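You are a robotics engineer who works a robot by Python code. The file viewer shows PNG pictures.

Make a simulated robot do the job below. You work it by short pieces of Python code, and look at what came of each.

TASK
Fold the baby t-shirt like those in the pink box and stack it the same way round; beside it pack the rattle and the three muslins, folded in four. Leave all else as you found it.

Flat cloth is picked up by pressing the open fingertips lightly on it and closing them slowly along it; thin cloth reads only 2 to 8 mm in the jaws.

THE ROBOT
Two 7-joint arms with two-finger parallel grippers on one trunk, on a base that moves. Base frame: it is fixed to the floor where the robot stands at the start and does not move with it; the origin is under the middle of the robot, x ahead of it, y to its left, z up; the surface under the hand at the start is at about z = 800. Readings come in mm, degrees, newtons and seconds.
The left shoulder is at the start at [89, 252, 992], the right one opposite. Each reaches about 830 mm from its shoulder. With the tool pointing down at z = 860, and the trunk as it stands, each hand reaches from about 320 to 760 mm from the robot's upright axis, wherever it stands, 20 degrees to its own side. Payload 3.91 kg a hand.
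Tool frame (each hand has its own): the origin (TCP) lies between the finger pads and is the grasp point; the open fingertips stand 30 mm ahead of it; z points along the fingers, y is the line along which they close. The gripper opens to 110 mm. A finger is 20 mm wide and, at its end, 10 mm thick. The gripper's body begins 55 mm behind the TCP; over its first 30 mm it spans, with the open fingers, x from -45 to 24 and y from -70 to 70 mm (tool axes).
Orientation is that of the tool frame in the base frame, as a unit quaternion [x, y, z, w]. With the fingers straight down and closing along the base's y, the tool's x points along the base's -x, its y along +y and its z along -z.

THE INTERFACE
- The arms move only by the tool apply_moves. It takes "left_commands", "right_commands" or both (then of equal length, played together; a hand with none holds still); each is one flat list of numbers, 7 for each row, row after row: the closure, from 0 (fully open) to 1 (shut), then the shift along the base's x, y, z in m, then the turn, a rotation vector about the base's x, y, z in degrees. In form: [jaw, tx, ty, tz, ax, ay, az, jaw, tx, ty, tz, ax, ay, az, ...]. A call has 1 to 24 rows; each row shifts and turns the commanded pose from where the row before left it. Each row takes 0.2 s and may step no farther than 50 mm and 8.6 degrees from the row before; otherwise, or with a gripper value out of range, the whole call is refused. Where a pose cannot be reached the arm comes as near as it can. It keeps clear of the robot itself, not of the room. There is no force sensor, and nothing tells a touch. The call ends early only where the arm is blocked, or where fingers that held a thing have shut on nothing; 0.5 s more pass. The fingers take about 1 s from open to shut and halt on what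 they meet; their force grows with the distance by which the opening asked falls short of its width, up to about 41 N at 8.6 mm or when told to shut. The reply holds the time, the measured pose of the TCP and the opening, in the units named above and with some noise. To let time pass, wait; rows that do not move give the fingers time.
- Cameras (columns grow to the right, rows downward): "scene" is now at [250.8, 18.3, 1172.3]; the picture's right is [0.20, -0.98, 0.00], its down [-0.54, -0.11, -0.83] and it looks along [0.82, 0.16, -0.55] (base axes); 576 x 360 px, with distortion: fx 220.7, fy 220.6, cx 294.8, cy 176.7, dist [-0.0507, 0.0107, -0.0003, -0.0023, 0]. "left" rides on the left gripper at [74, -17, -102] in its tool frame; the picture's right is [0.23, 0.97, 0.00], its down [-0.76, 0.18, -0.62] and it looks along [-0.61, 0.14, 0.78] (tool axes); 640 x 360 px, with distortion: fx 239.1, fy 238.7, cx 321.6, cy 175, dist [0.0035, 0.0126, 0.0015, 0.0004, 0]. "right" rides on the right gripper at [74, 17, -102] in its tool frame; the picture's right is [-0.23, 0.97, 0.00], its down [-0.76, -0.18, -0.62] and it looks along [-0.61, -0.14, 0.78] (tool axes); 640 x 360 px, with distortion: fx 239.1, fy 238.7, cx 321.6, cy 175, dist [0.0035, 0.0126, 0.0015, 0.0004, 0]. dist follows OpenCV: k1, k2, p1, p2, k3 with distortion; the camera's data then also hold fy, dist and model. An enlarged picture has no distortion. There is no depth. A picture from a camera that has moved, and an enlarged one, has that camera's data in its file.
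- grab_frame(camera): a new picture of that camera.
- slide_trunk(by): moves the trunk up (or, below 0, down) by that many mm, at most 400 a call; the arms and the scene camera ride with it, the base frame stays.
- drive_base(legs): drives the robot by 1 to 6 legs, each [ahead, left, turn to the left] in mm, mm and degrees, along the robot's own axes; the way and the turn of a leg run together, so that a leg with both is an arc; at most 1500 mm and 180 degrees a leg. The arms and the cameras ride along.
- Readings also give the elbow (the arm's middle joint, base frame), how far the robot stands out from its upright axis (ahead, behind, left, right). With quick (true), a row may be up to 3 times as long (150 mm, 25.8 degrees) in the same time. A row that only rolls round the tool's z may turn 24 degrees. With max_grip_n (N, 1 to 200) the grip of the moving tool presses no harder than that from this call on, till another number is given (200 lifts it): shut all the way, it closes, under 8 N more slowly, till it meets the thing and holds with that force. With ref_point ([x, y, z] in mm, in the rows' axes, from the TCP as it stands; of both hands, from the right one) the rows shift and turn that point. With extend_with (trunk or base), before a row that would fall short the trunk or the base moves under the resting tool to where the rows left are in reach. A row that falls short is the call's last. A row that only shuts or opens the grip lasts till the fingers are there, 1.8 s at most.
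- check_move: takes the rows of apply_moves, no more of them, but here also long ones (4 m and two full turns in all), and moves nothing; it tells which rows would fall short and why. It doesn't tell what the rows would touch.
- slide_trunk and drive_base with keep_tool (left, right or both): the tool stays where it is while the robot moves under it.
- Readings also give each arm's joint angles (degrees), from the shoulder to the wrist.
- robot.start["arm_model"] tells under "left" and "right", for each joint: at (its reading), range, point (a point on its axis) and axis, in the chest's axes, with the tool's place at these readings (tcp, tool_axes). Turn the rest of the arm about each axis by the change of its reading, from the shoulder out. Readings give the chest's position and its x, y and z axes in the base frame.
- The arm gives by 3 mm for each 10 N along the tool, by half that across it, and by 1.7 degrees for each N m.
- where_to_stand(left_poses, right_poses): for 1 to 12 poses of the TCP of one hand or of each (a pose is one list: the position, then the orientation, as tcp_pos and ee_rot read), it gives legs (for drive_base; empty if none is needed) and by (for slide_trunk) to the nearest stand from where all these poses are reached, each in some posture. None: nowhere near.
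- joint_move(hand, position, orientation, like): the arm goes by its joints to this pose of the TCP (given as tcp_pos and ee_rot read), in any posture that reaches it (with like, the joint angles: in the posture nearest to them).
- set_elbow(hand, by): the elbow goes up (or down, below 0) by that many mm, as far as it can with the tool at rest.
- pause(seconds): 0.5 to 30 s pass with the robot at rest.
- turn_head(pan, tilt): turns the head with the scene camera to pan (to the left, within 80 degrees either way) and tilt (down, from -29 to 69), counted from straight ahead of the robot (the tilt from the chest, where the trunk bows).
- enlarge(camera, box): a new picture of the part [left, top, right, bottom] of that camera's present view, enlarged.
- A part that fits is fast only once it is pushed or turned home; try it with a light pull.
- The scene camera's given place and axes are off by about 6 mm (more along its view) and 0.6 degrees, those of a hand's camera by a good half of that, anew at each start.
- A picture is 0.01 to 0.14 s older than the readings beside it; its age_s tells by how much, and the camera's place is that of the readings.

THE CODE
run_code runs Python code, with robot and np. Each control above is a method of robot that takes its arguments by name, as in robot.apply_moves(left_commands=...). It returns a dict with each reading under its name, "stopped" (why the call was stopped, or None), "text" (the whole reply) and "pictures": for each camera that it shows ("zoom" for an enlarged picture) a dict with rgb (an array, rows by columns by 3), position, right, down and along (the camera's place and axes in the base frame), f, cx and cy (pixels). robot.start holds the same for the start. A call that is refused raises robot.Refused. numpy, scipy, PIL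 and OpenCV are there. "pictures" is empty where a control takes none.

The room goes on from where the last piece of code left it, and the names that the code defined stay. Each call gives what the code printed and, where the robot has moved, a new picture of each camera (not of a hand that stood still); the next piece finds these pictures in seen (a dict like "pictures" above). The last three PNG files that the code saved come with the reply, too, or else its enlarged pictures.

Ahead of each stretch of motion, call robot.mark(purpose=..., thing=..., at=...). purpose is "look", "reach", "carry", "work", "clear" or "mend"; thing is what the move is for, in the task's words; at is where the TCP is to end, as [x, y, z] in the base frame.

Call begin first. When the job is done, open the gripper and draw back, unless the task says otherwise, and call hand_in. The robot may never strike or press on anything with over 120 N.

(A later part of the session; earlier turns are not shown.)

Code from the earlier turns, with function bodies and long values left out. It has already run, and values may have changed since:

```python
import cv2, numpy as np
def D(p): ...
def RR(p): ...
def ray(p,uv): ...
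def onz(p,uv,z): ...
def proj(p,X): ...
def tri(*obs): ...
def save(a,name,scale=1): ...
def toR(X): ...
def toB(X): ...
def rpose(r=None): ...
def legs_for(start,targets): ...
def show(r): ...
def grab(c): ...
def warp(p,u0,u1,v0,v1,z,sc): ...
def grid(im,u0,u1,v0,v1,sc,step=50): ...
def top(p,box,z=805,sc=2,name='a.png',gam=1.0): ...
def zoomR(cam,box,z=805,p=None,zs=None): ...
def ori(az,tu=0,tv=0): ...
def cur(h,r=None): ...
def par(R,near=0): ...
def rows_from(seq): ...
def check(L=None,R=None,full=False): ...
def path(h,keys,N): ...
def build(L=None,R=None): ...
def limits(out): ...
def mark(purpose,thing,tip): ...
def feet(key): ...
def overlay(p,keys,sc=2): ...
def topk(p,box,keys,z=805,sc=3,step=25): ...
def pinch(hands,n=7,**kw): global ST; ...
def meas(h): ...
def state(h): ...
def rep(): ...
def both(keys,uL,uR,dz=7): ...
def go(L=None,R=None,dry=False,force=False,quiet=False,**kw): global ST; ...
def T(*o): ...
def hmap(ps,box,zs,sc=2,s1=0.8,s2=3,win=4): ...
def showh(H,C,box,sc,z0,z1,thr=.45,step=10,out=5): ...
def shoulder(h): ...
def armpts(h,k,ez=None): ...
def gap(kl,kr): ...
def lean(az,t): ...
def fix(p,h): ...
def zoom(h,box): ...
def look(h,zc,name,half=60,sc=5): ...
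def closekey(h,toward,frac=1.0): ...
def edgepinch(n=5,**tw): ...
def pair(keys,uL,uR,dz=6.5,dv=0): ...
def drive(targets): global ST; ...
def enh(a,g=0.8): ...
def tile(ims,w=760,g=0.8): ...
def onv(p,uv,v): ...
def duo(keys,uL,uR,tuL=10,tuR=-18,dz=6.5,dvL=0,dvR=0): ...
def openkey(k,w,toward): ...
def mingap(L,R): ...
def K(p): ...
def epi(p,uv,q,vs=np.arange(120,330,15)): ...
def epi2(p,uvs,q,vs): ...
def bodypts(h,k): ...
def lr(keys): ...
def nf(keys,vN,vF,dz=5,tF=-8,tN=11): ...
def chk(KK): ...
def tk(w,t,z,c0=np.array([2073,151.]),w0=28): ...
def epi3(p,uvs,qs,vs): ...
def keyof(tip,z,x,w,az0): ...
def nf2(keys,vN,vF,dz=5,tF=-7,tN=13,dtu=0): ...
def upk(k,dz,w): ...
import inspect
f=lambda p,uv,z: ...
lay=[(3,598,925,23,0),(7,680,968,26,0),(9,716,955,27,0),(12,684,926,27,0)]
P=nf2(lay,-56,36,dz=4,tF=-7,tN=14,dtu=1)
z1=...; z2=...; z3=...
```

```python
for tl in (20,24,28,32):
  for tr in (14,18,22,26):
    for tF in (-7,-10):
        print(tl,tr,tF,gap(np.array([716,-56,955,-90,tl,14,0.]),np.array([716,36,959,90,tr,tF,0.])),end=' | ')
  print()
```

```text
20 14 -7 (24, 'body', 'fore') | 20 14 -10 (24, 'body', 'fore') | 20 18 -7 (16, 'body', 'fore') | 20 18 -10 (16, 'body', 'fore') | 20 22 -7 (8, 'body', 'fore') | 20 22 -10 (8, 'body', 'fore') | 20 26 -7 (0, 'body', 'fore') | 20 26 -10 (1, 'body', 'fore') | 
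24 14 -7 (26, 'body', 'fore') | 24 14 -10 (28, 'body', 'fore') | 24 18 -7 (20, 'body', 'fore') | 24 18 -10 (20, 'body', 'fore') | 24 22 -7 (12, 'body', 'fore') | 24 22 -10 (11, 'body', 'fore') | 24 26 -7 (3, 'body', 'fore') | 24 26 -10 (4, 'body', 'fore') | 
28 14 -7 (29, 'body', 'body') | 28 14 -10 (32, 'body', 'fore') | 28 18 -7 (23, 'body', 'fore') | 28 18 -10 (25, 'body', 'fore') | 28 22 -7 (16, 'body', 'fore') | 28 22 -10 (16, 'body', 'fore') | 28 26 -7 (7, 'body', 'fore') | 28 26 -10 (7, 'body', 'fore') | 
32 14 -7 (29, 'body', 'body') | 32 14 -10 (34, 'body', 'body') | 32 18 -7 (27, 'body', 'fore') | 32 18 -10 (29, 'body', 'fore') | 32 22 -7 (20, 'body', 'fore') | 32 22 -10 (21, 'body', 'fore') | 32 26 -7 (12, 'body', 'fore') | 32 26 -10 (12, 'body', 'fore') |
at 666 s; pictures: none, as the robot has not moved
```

```python
lay=[(3,598,925,23,0),(7,690,968,26,0),(9,730,956,26,0),(12,696,928,26,0)]
P=nf2(lay,-56,36,dz=4,tF=-7,tN=14,dtu=1)
P['R']=[(n,k[:4]+[t]+k[5:]) for (n,k),t in zip(P['R'],[19,18,17,18])]
print(mingap(P['L'],P['R']))
if mingap(P['L'],P['R'])[0]>20:
    r=go(**P)
    z1=zoom('scene',[270,170,450,350]); z2=zoom('left',[140,0,440,200]); z3=zoom('right',[220,0,520,200])
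    save(enh(z1['rgb'],0.7),'z1.png',2); save(enh(z2['rgb'],0.7),'z2.png',2); save(enh(z3['rgb'],0.7),'z3.png',2)
```

```text
(21, 'body', 'fore', 7)
rows 12 t 670.2 stopped None base [ 559.19 -486.95   89.8 ] [-248.0, 266.0]
   left [695.2 -55.4 928.2 -89.9  27.1  14. ] err [-0.8  0.6  0.2] w 3.1 j [136.   7. -77. 107. -96.  77. -77.]
   right [695.3  36.4 931.8  89.6  18.1  -7.2] err [-0.7  0.4 -0.2] w 2.4 j [ 152.   18. -102.   83.  -68.  109.   62.]
at 671 s; pictures: scene, right, left, z1.png, z2.png, z3.png
```

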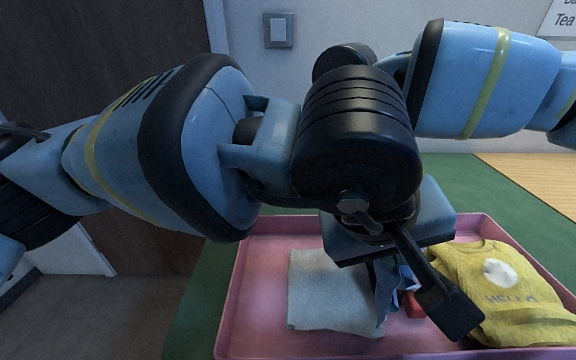

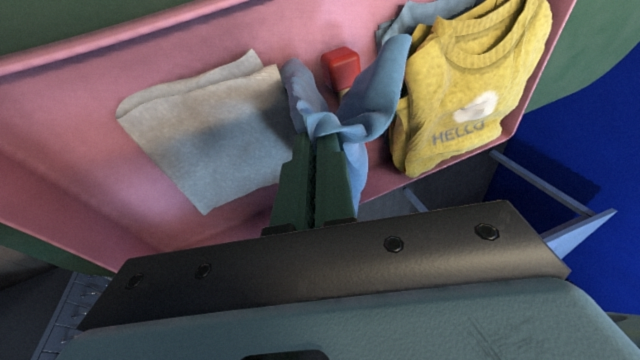

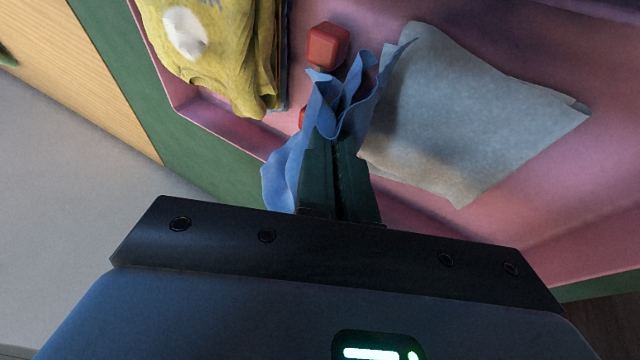

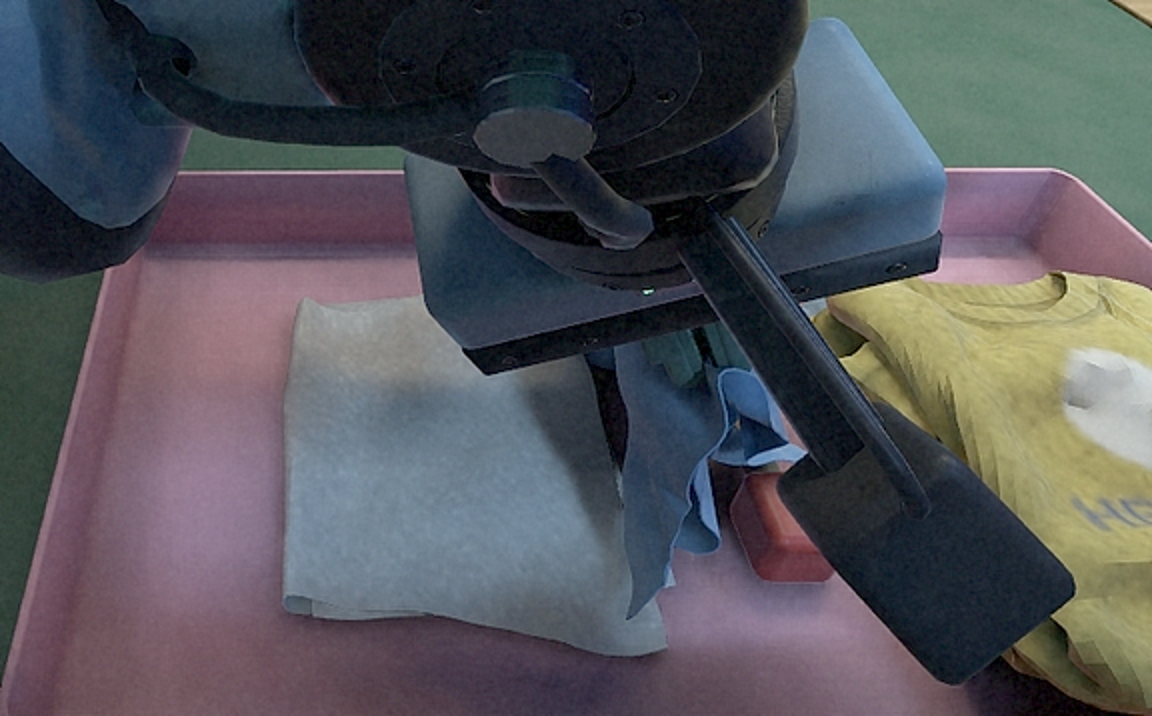

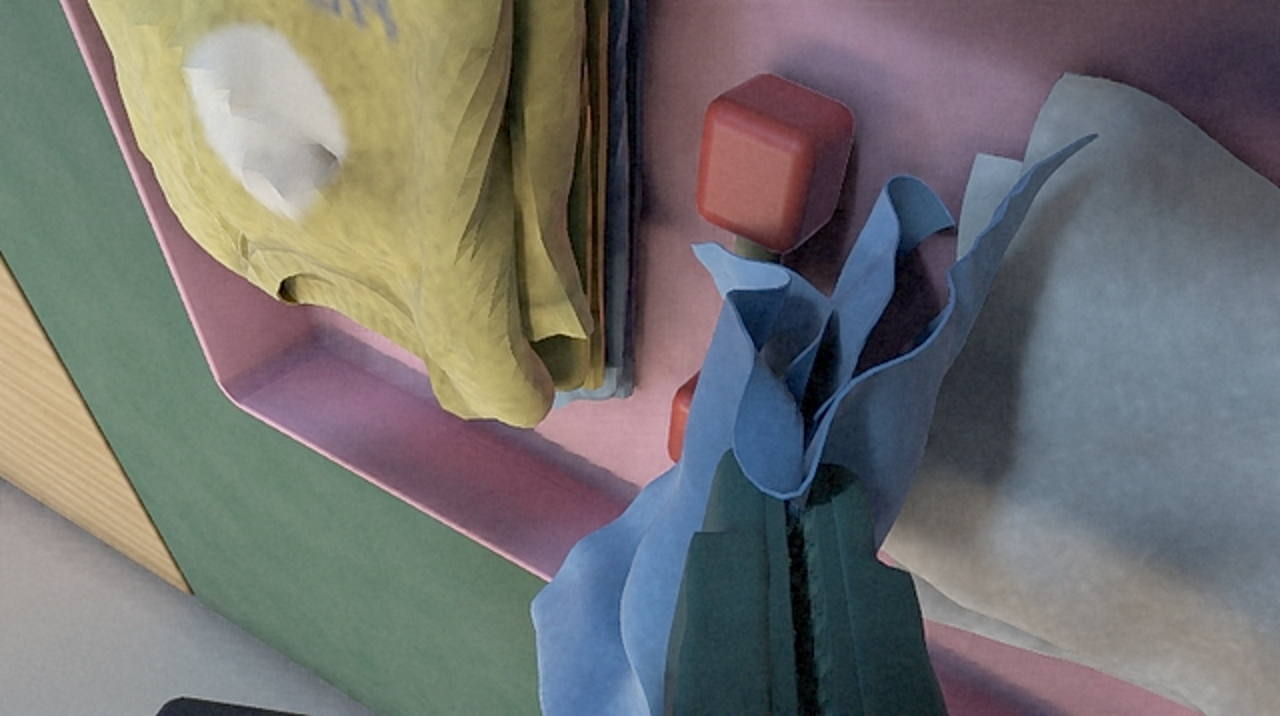

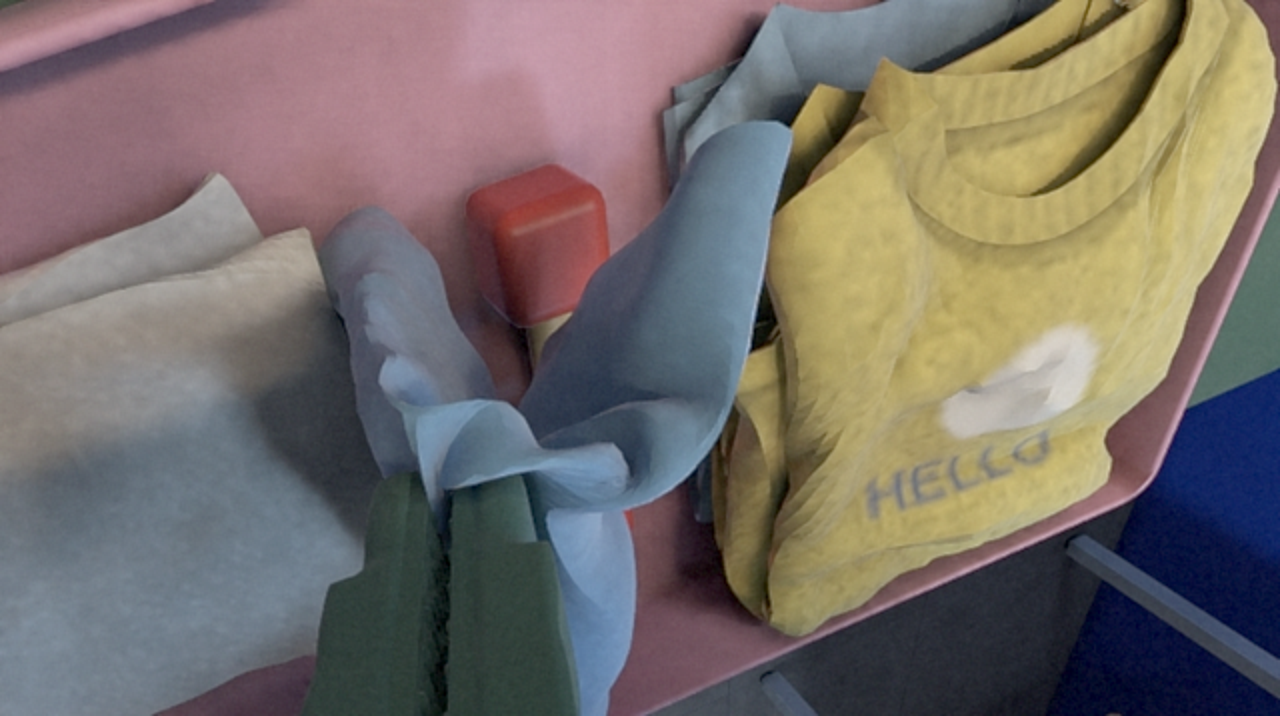

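```python
lay=[(3,655,906,26,0),(6,612,872,26,0),(8,583,850,26,0)]
P=nf2(lay,-56,36,dz=4,tF=-7,tN=14,dtu=1)
P['R']=[(n,k[:4]+[t]+k[5:]) for (n,k),t in zip(P['R'],[20,23,25])]
print(mingap(P['L'],P['R']))
if mingap(P['L'],P['R'])[0]>19:
    r=go(**P)
    z1=zoom('scene',[240,190,440,350]); z2=zoom('left',[140,0,440,200]); z3=zoom('right',[240,0,540,200])
    save(enh(z1['rgb'],0.7),'z1.png',2); save(enh(z2['rgb'],0.7),'z2.png',2); save(enh(z3['rgb'],0.7),'z3.png',2)
```

```text
(26, 'body', 'body', 7)
rows 8 t 673.0 stopped None base [ 559.19 -486.95   89.8 ] [-248.0, 266.0]
   left [582.7 -55.7 850.5 -90.1  27.1  14. ] err [-0.3  0.3  0.5] w 3.1 j [ 127.   28.  -82.  126. -102.   72.  -79.]
   right [582.6  36.2 854.5  90.2  25.1  -7.2] err [-0.4  0.2  0.5] w 2.4 j [ 146.   -4. -109.   67.  -67.  106.   66.]
at 673 s; pictures: scene, right, left, z1.png, z2.png, z3.png
```

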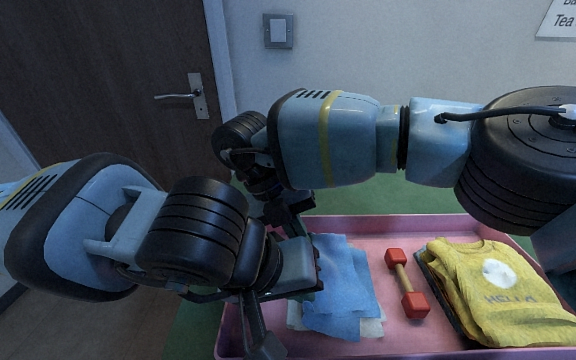

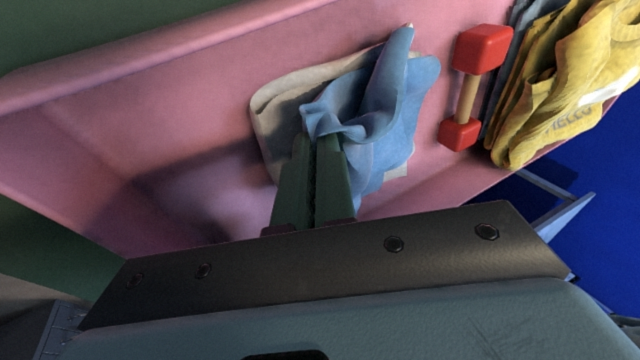

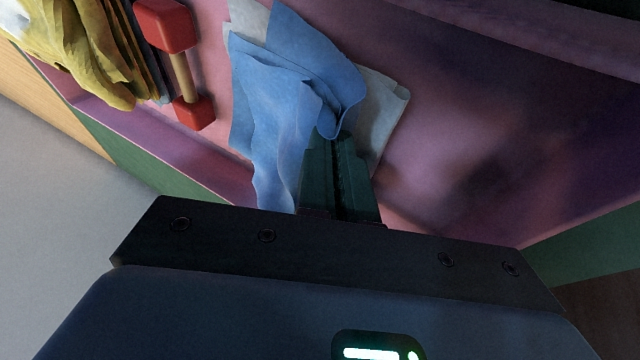

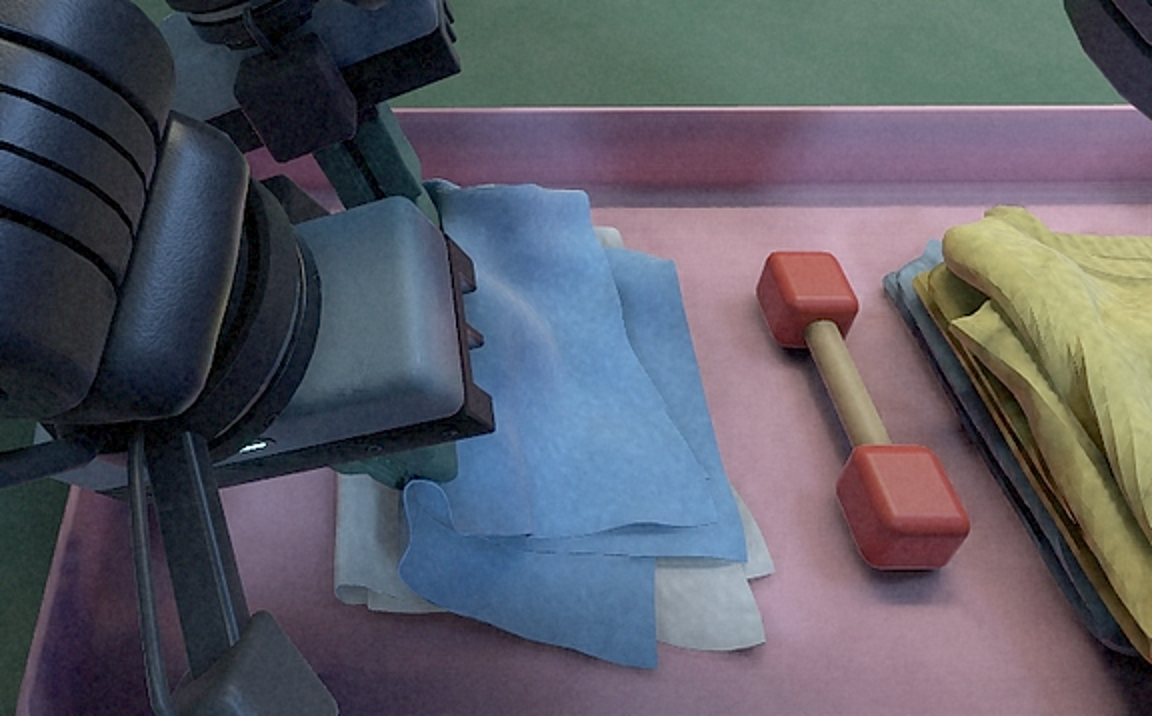

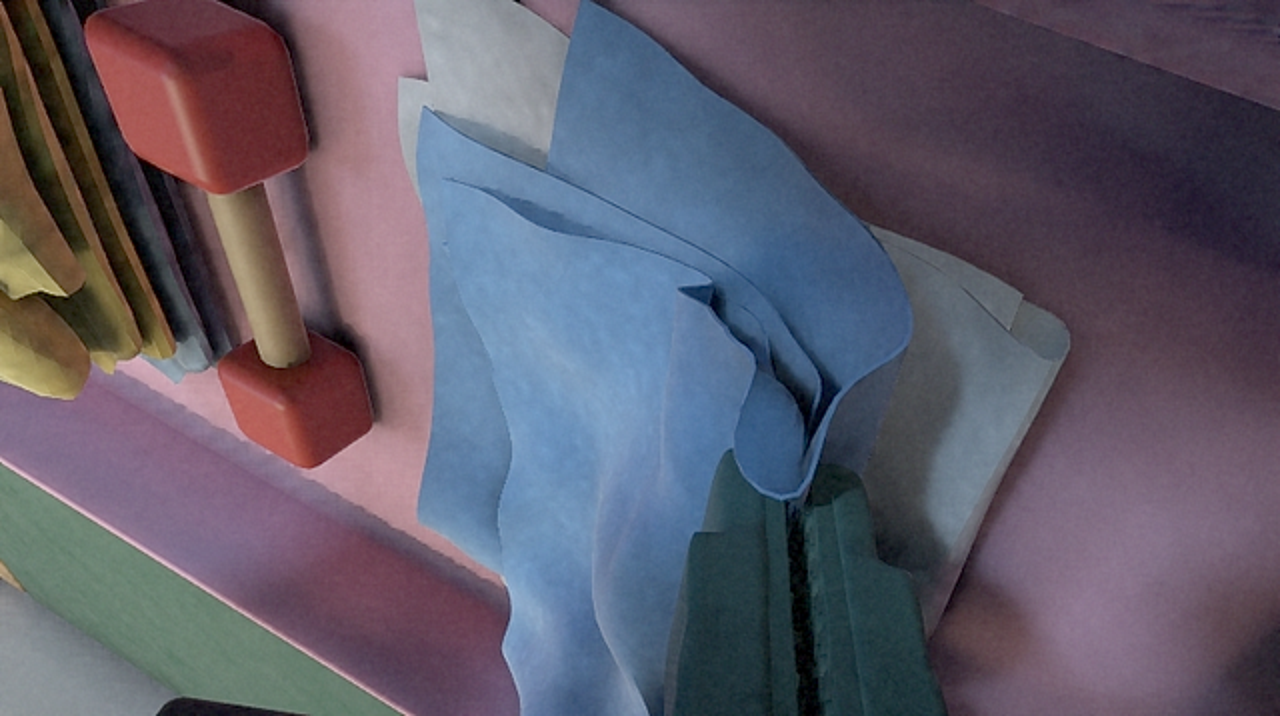

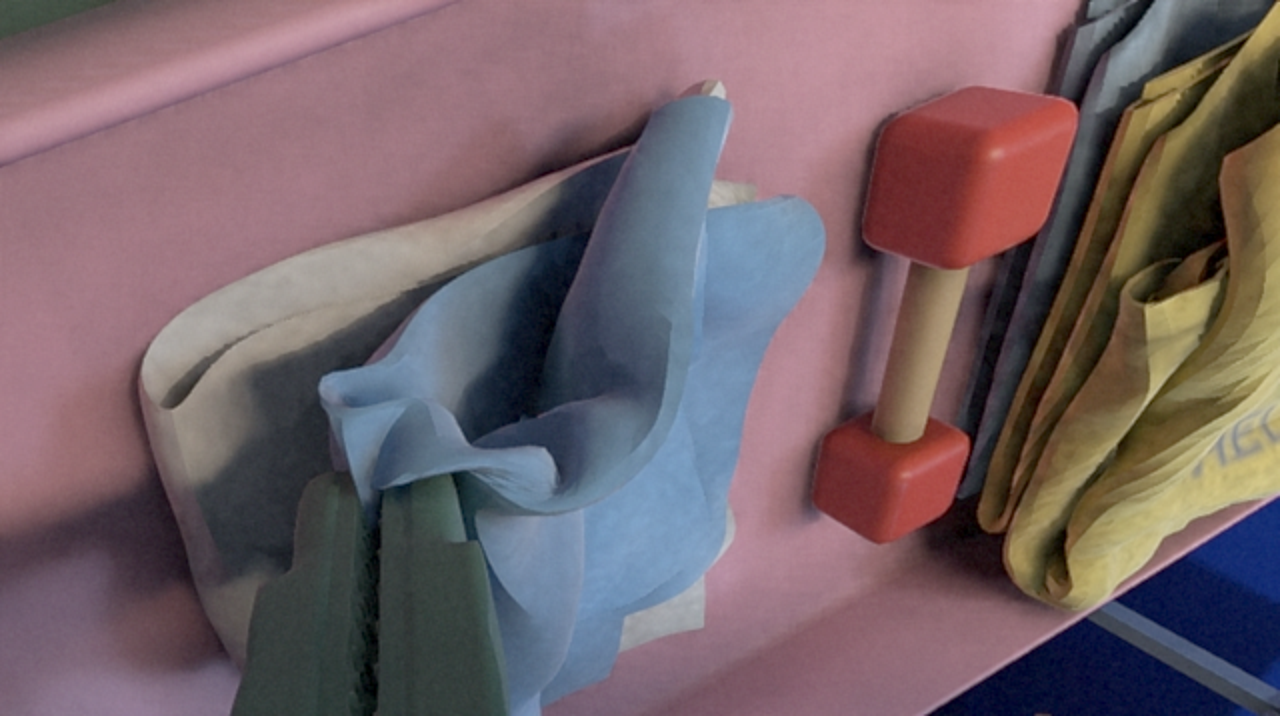

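```python
KL=[(3,[560,-55,838,-96,27,11,0]),(5,[541,-54,830,-102,26,9,0])]
KR=[(3,[570,36,842,84,23,-9,0]),(5,[561,36,836,78,21,-11,0])]
print(mingap(KL,KR)); go(L=KL,R=KR,dry=True)
for h,kk in (('left',KL),('right',KR)):
    b=bodypts(h,np.array(kk[-1][1])); print(b[np.argsort(b[:,2])[:4]])
```

```text
(25, 'body', 'body', 2)
NOT MOVED 5 {'left': (11.6, 3.4), 'right': (6.3, 3.4)} every row is in reach
[[ 438.16  -73.09  871.97]
 [ 448.7    -6.92  888.43]
 [ 425.07  -77.62  898.58]
 [ 468.91 -166.84  910.59]]
[[472.77  86.99 884.12]
 [457.03  20.23 891.61]
 [462.08  92.59 911.59]
 [446.35  25.83 919.07]]
at 673 s; pictures: scene
```

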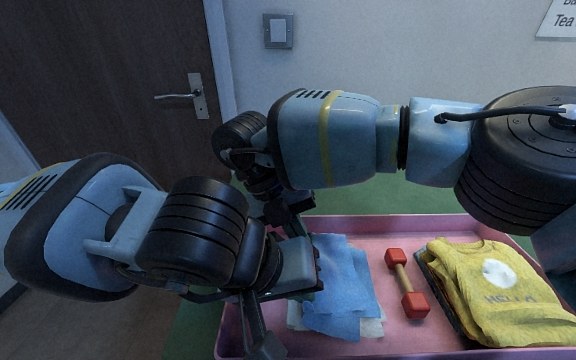

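```python
mark('carry','three muslins',[541,-54,830])
r=go(L=KL,R=KR)
z1=zoom('scene',[240,190,440,350]); z2=zoom('left',[120,0,420,200]); z3=zoom('right',[240,0,540,200])
save(enh(z1['rgb'],0.7),'z1.png',2); save(enh(z2['rgb'],0.7),'z2.png',2); save(enh(z3['rgb'],0.7),'z3.png',2)
```

```text
rows 5 t 674.9 stopped None base [ 559.19 -486.95   89.8 ] [-248.0, 266.0]
   left [ 540.1  -53.8  829.7 -102.    26.2    8.8] err [-0.9  0.2 -0.3] w 3.1 j [ 125.   35.  -82.  126.  -96.   70. -100.]
   right [560.1  36.4 836.1  77.8  20.9 -11. ] err [-0.9  0.4  0.1] w 2.4 j [ 143.   -7. -109.   61.  -64.  104.   75.]
at 675 s; pictures: scene, right, left, z1.png, z2.png, z3.png
```

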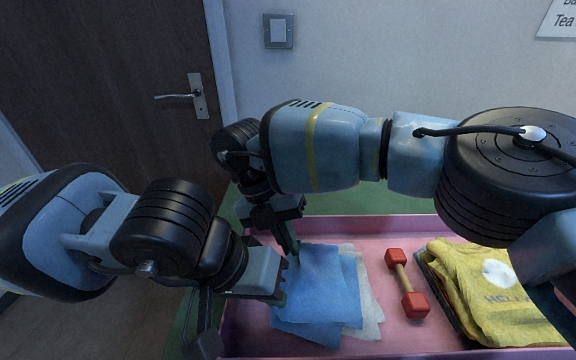

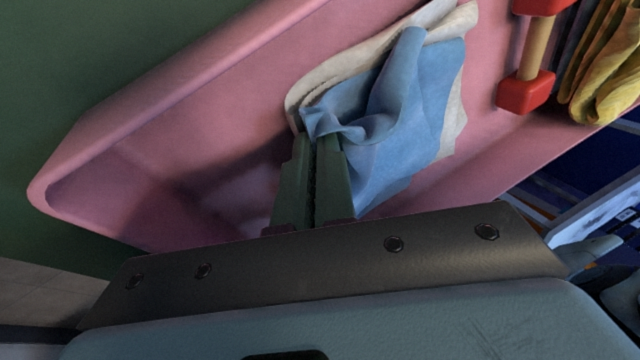

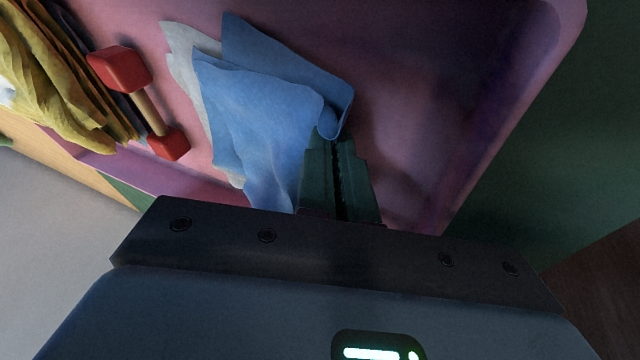

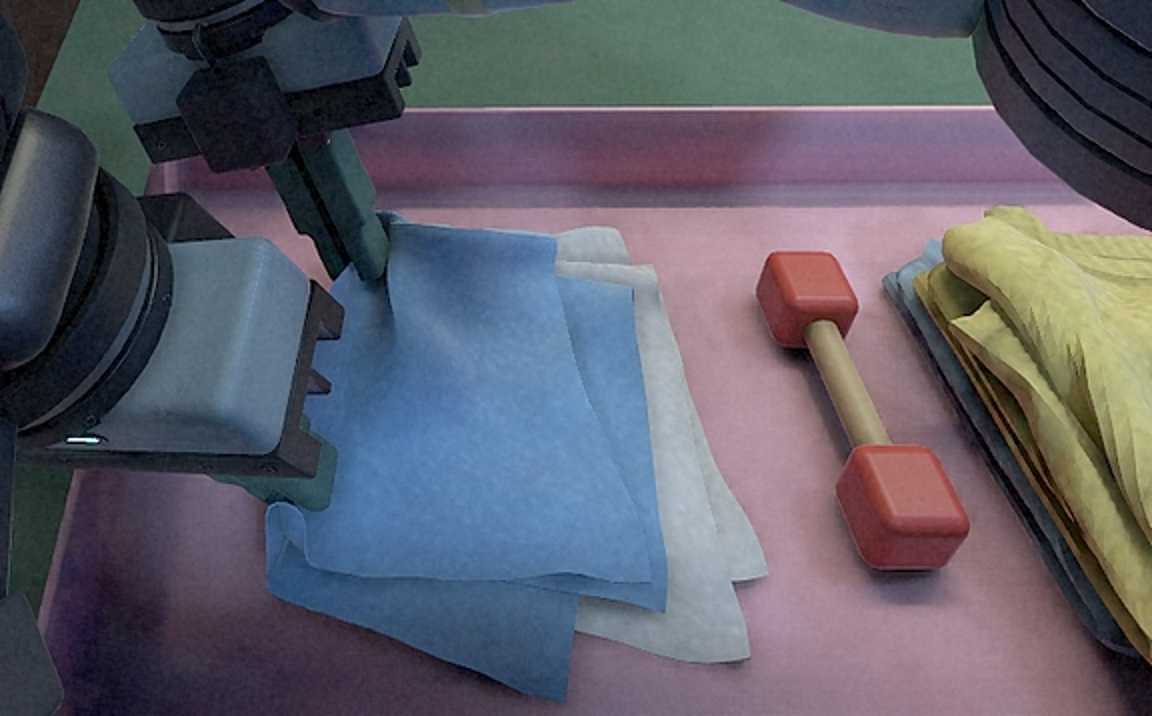

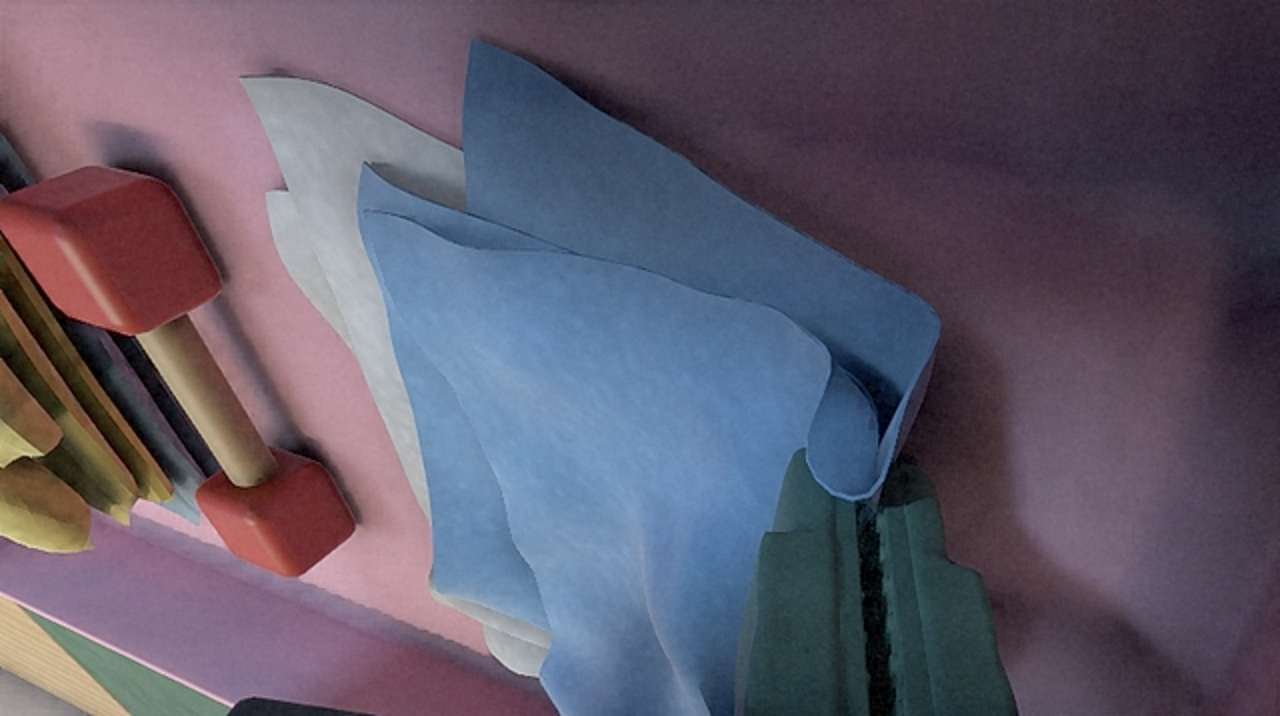

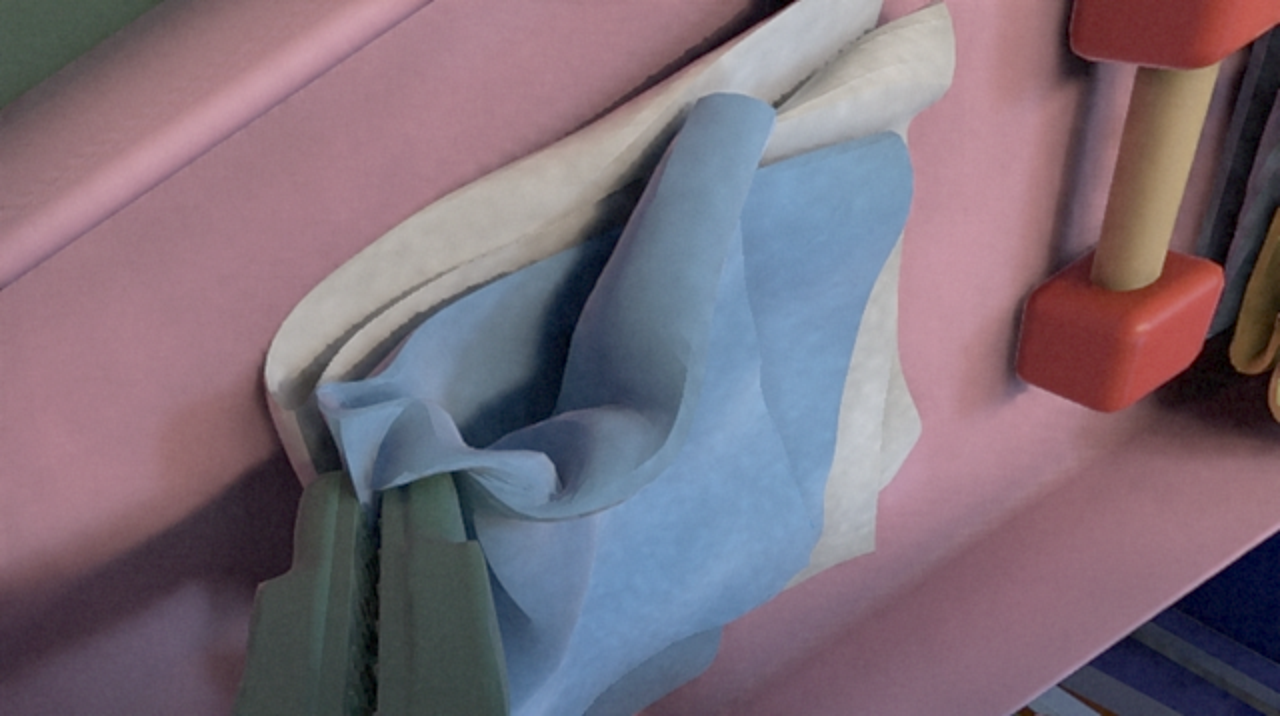

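```python
mark('clear','three muslins',[500,-80,985])
KL=[(2,[541,-54,831,-102,26,9,20]),(4,[527,-59,860,-102,24,9,22]),(10,[470,-95,985,-95,12,12,22])]
KR=[(2,[561,36,837,78,21,-11,20]),(4,[550,42,866,78,19,-11,22]),(10,[610,90,990,85,2,-8,22])]
print(mingap(KL,KR))
r=go(L=KL,R=KR)
z1=zoom('scene',[240,210,440,355]);
save(enh(z1['rgb'],0.7),'z1.png',2)
top(z1,(480,780,-140,110),z=820,sc=3,name='a.png',gam=0.8);
```

```text
(26, 'body', 'body', 0)
rows 10 t 677.7 stopped None base [ 559.19 -486.95   89.8 ] [-248.0, 266.0]
   left [469.1 -94.9 985.4 -95.4  12.   11.7] err [-0.9  0.1  0.4] w 23.1 j [148.  37. -72. 124. -69.  93. -92.]
   right [609.8  91.1 990.1  84.8   1.8  -7.9] err [-0.2  1.1  0.1] w 20.5 j [152.   4. -97.  52. -61. 108.  55.]
at 678 s; pictures: scene, right, left, z1.png, a.png
```

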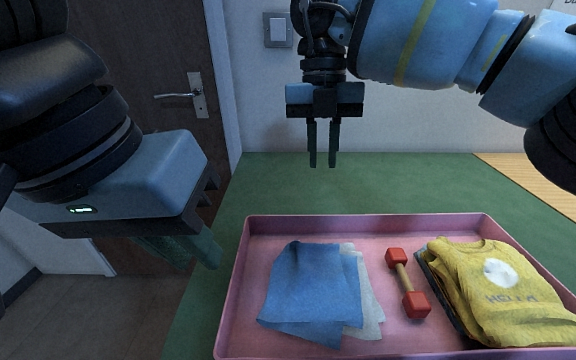

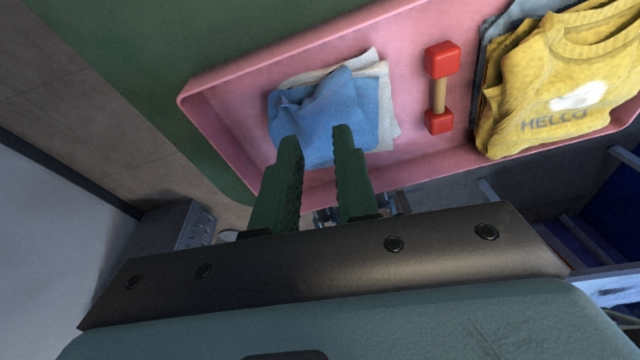

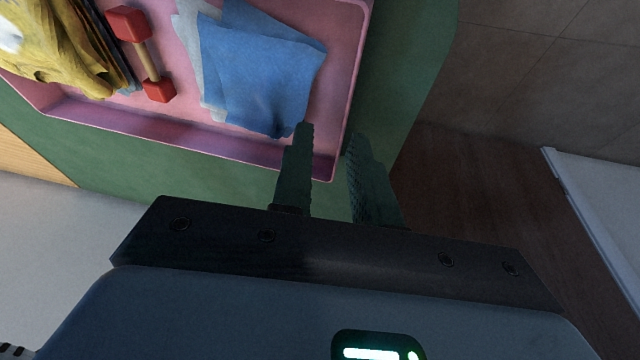

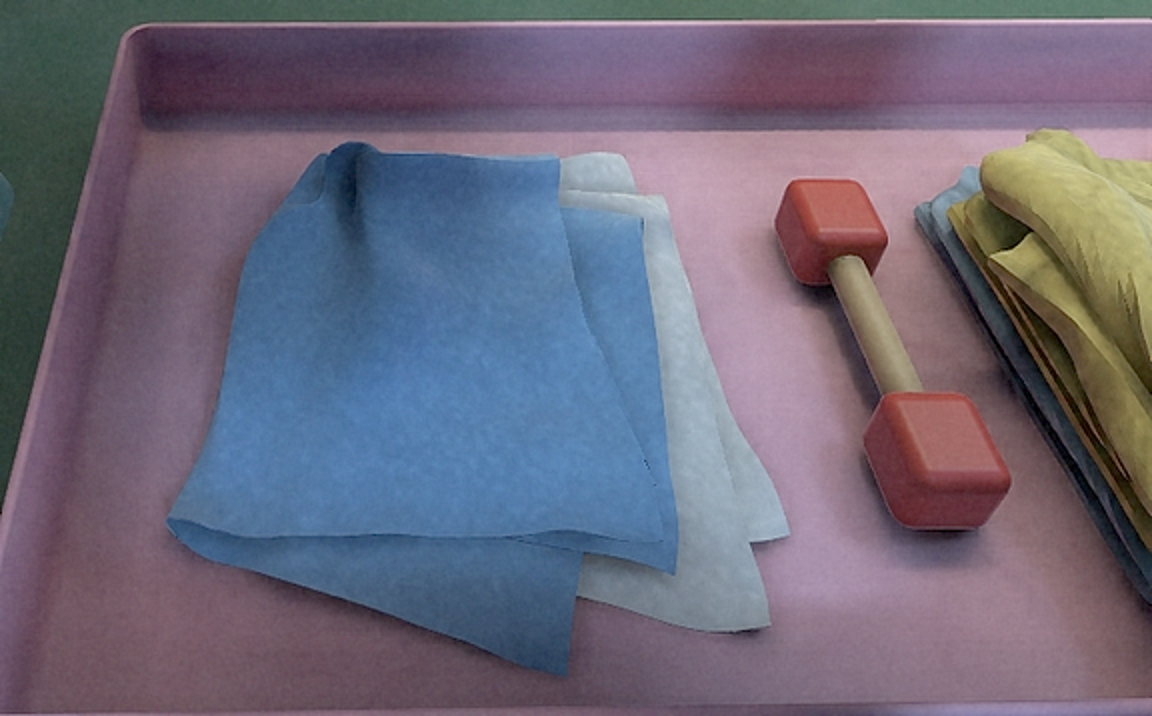

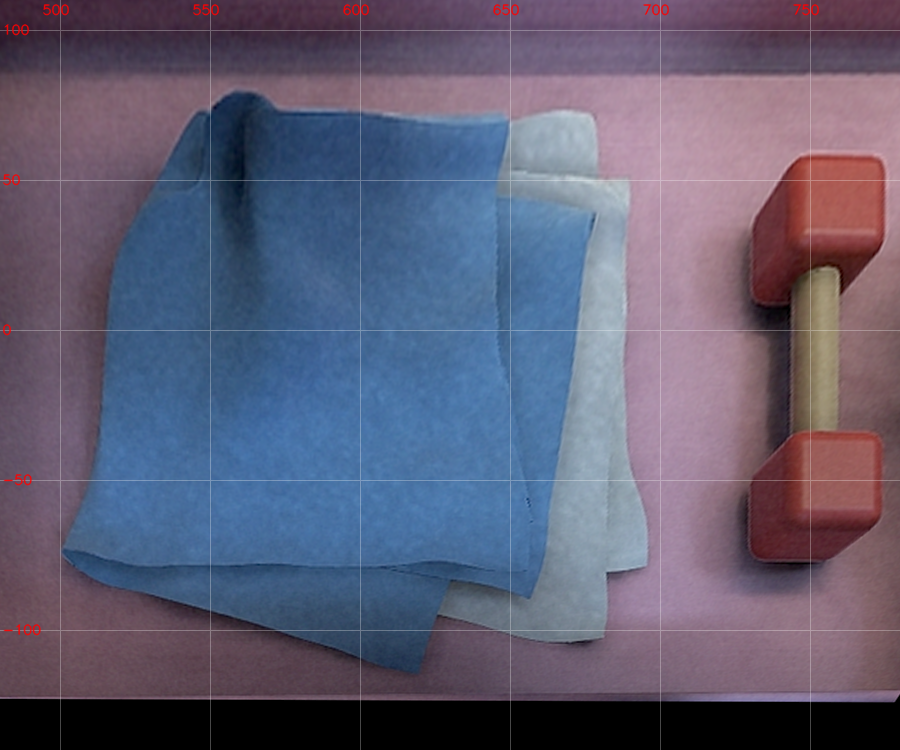

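```python
z2=zoom('left',[170,0,340,150]); z3=zoom('right',[250,30,420,180])
save(enh(z2['rgb'],0.7),'z2.png',2); save(enh(z3['rgb'],0.7),'z3.png',2)
```

```text
at 678 s; pictures: z2.png, z3.png
```

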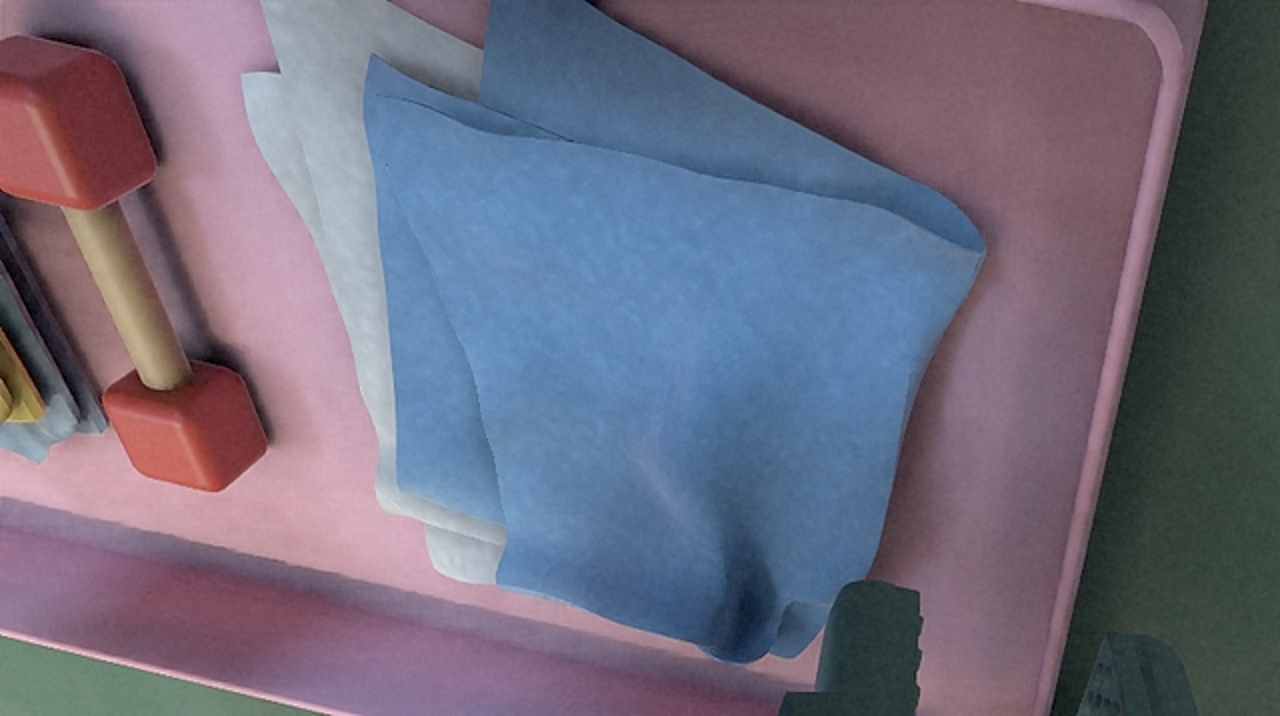

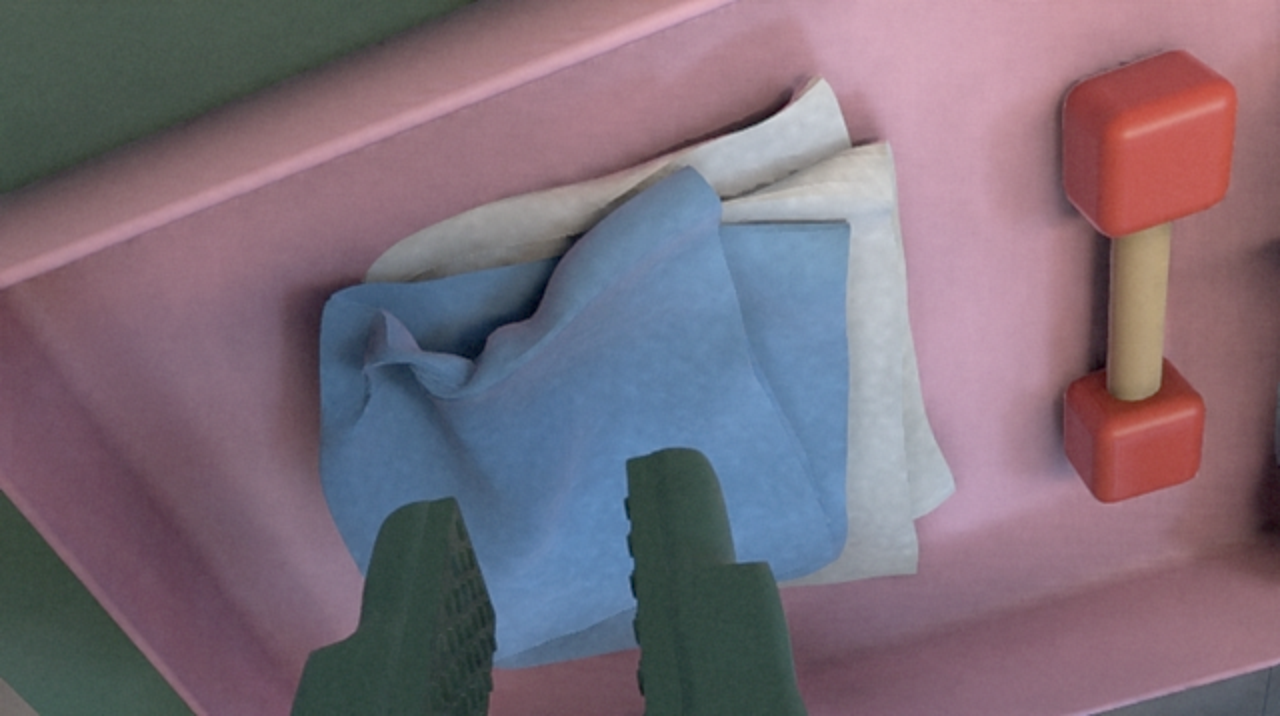

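```python
print('top far corner',T((z1,(559,158),2),(z2,(497,580),2),(z3,(716,198),2)))
print('top far corner b',T((z1,(559,156),2),(z3,(705,178),2)))
print('lower far corner',T((z1,(643,218),2),(z2,(397,483),2),(z3,(848,222),2)))
print('white top far',T((z1,(666,197),2),(z3,(889,145),2)))
print('white low far',T((z1,(622,155),2),(z3,(822,77),2)))
print('kink',T((z1,(352,143),2),(z2,(735,660),2),(z3,(450,392),2)))
print('C2',T((z1,(675,573),2),(z2,(372,54),2)))
print('C4',T((z1,(662,542),2),(z2,(378,96),2)))
print('near crest',T((z1,(167,521),2),(z2,(985,250),2)))
print('C1',toR(onz(z1,(566/2,675/2),808)))
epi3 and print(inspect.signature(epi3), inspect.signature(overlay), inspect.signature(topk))
```

```text
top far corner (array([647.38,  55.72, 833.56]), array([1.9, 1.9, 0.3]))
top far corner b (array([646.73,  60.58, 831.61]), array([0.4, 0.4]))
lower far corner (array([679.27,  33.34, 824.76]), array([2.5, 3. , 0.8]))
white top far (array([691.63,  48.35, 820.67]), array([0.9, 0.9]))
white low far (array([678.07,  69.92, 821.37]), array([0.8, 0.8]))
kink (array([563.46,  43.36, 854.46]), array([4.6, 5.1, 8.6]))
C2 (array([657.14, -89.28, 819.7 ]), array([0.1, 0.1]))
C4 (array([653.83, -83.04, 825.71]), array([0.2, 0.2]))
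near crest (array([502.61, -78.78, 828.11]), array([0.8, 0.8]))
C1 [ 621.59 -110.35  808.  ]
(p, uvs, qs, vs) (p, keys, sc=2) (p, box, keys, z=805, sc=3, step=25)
at 678 s; pictures: none, as the robot has not moved
```

```python
mark('reach','three muslins',[633,52,829])
r=go(R=[(7,[630,58,905,160,0,-3,30]),(10,[633,53,858,186,0,0,30])])
z=look('right',832,'b.png')
z1=zoom('scene',[270,200,410,320]); save(enh(z1['rgb'],0.7),'z1.png',2)
```

```text
rows 15 t 681.1 stopped None base [ 559.19 -486.95   89.8 ] [-248.0, 266.0]
   left [469.3 -94.8 985.1 -95.4  12.   11.7] err [-0.7  0.2  0.1] w 23.1 j [148.  37. -72. 125. -70.  93. -92.]
   right [632.3  53.5 857.6 186.   -0.1  -0. ] err [-0.7  0.5 -0.4] w 29.5 j [138.  22. -92.  90. -79.  93. -28.]
at 681 s; pictures: scene, right, b.png, z1.png
```

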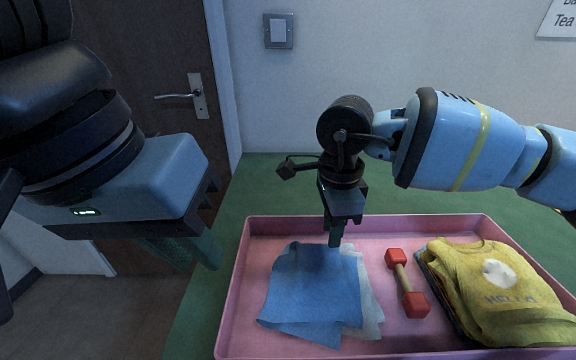

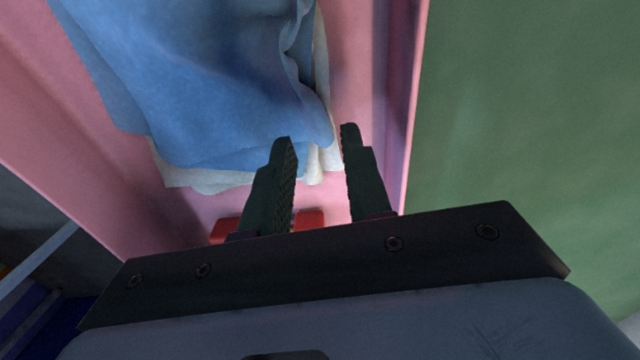

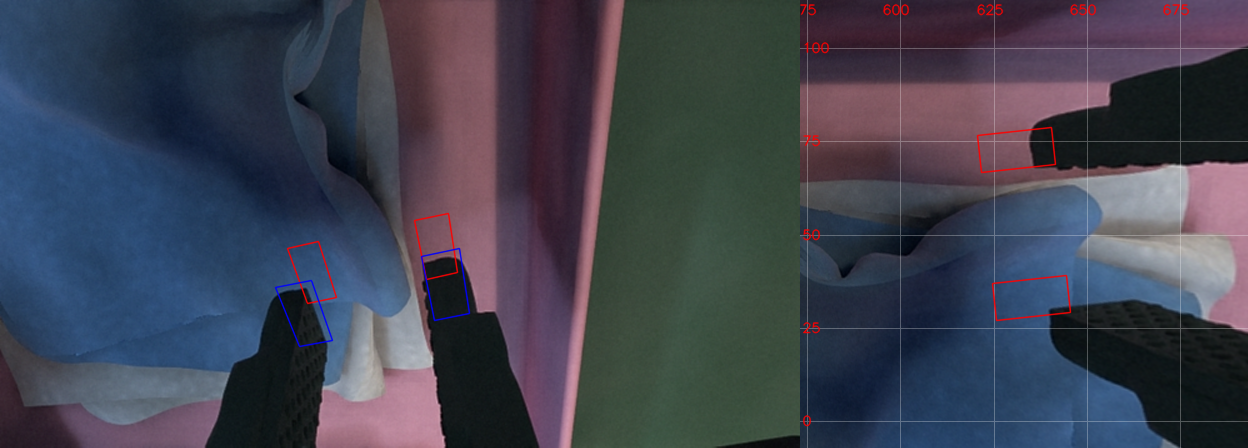

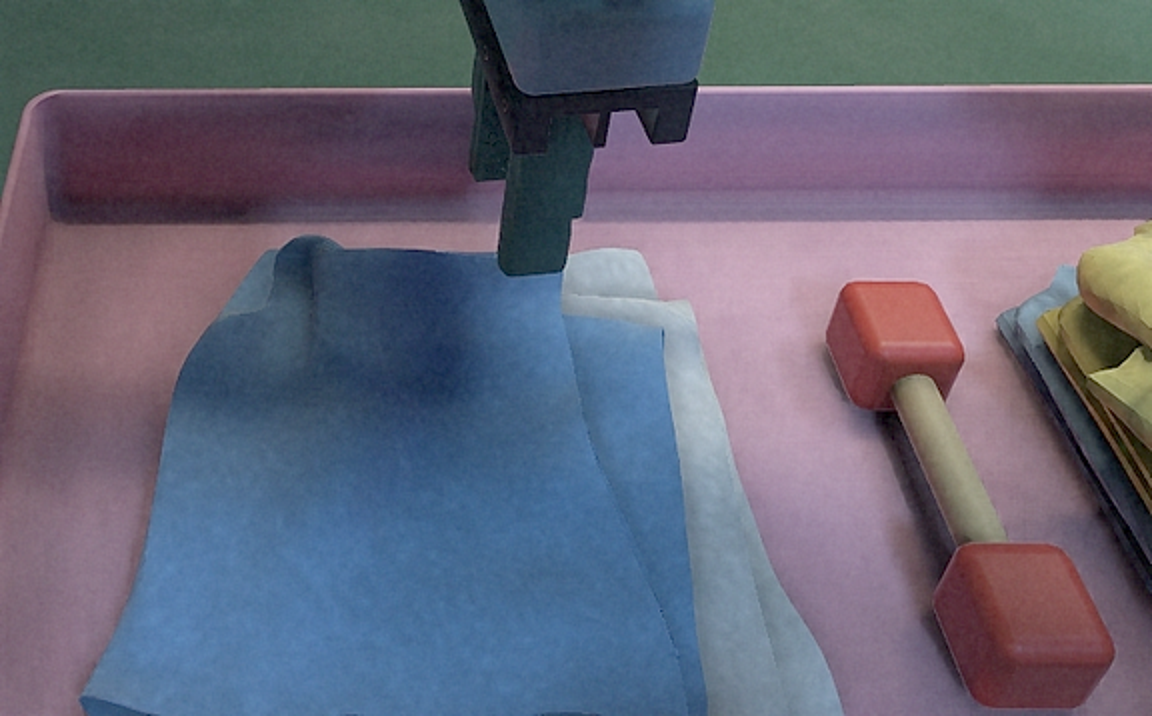

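```python
r=go(R=[(3,[634,52,826,186,0,0,29]),(6,[634,50,826,186,0,0,0])])
z=look('right',826,'b.png')
z1=zoom('scene',[270,200,410,320]); save(enh(z1['rgb'],0.7),'z1.png',2)
```

```text
rows 6 t 692.7 stopped None base [ 559.19 -486.95   89.8 ] [-248.0, 266.0]
   left [469.3 -94.9 985.1 -95.4  12.   11.7] err [-0.7  0.1  0.1] w 23.1 j [148.  37. -72. 125. -70.  93. -92.]
   right [633.5  50.3 826.1 185.8   0.   -0.1] err [-0.5  0.3  0.1] w 2.2 j [136.  22. -93.  92. -81.  90. -27.]
at 693 s; pictures: scene, right, b.png, z1.png
```

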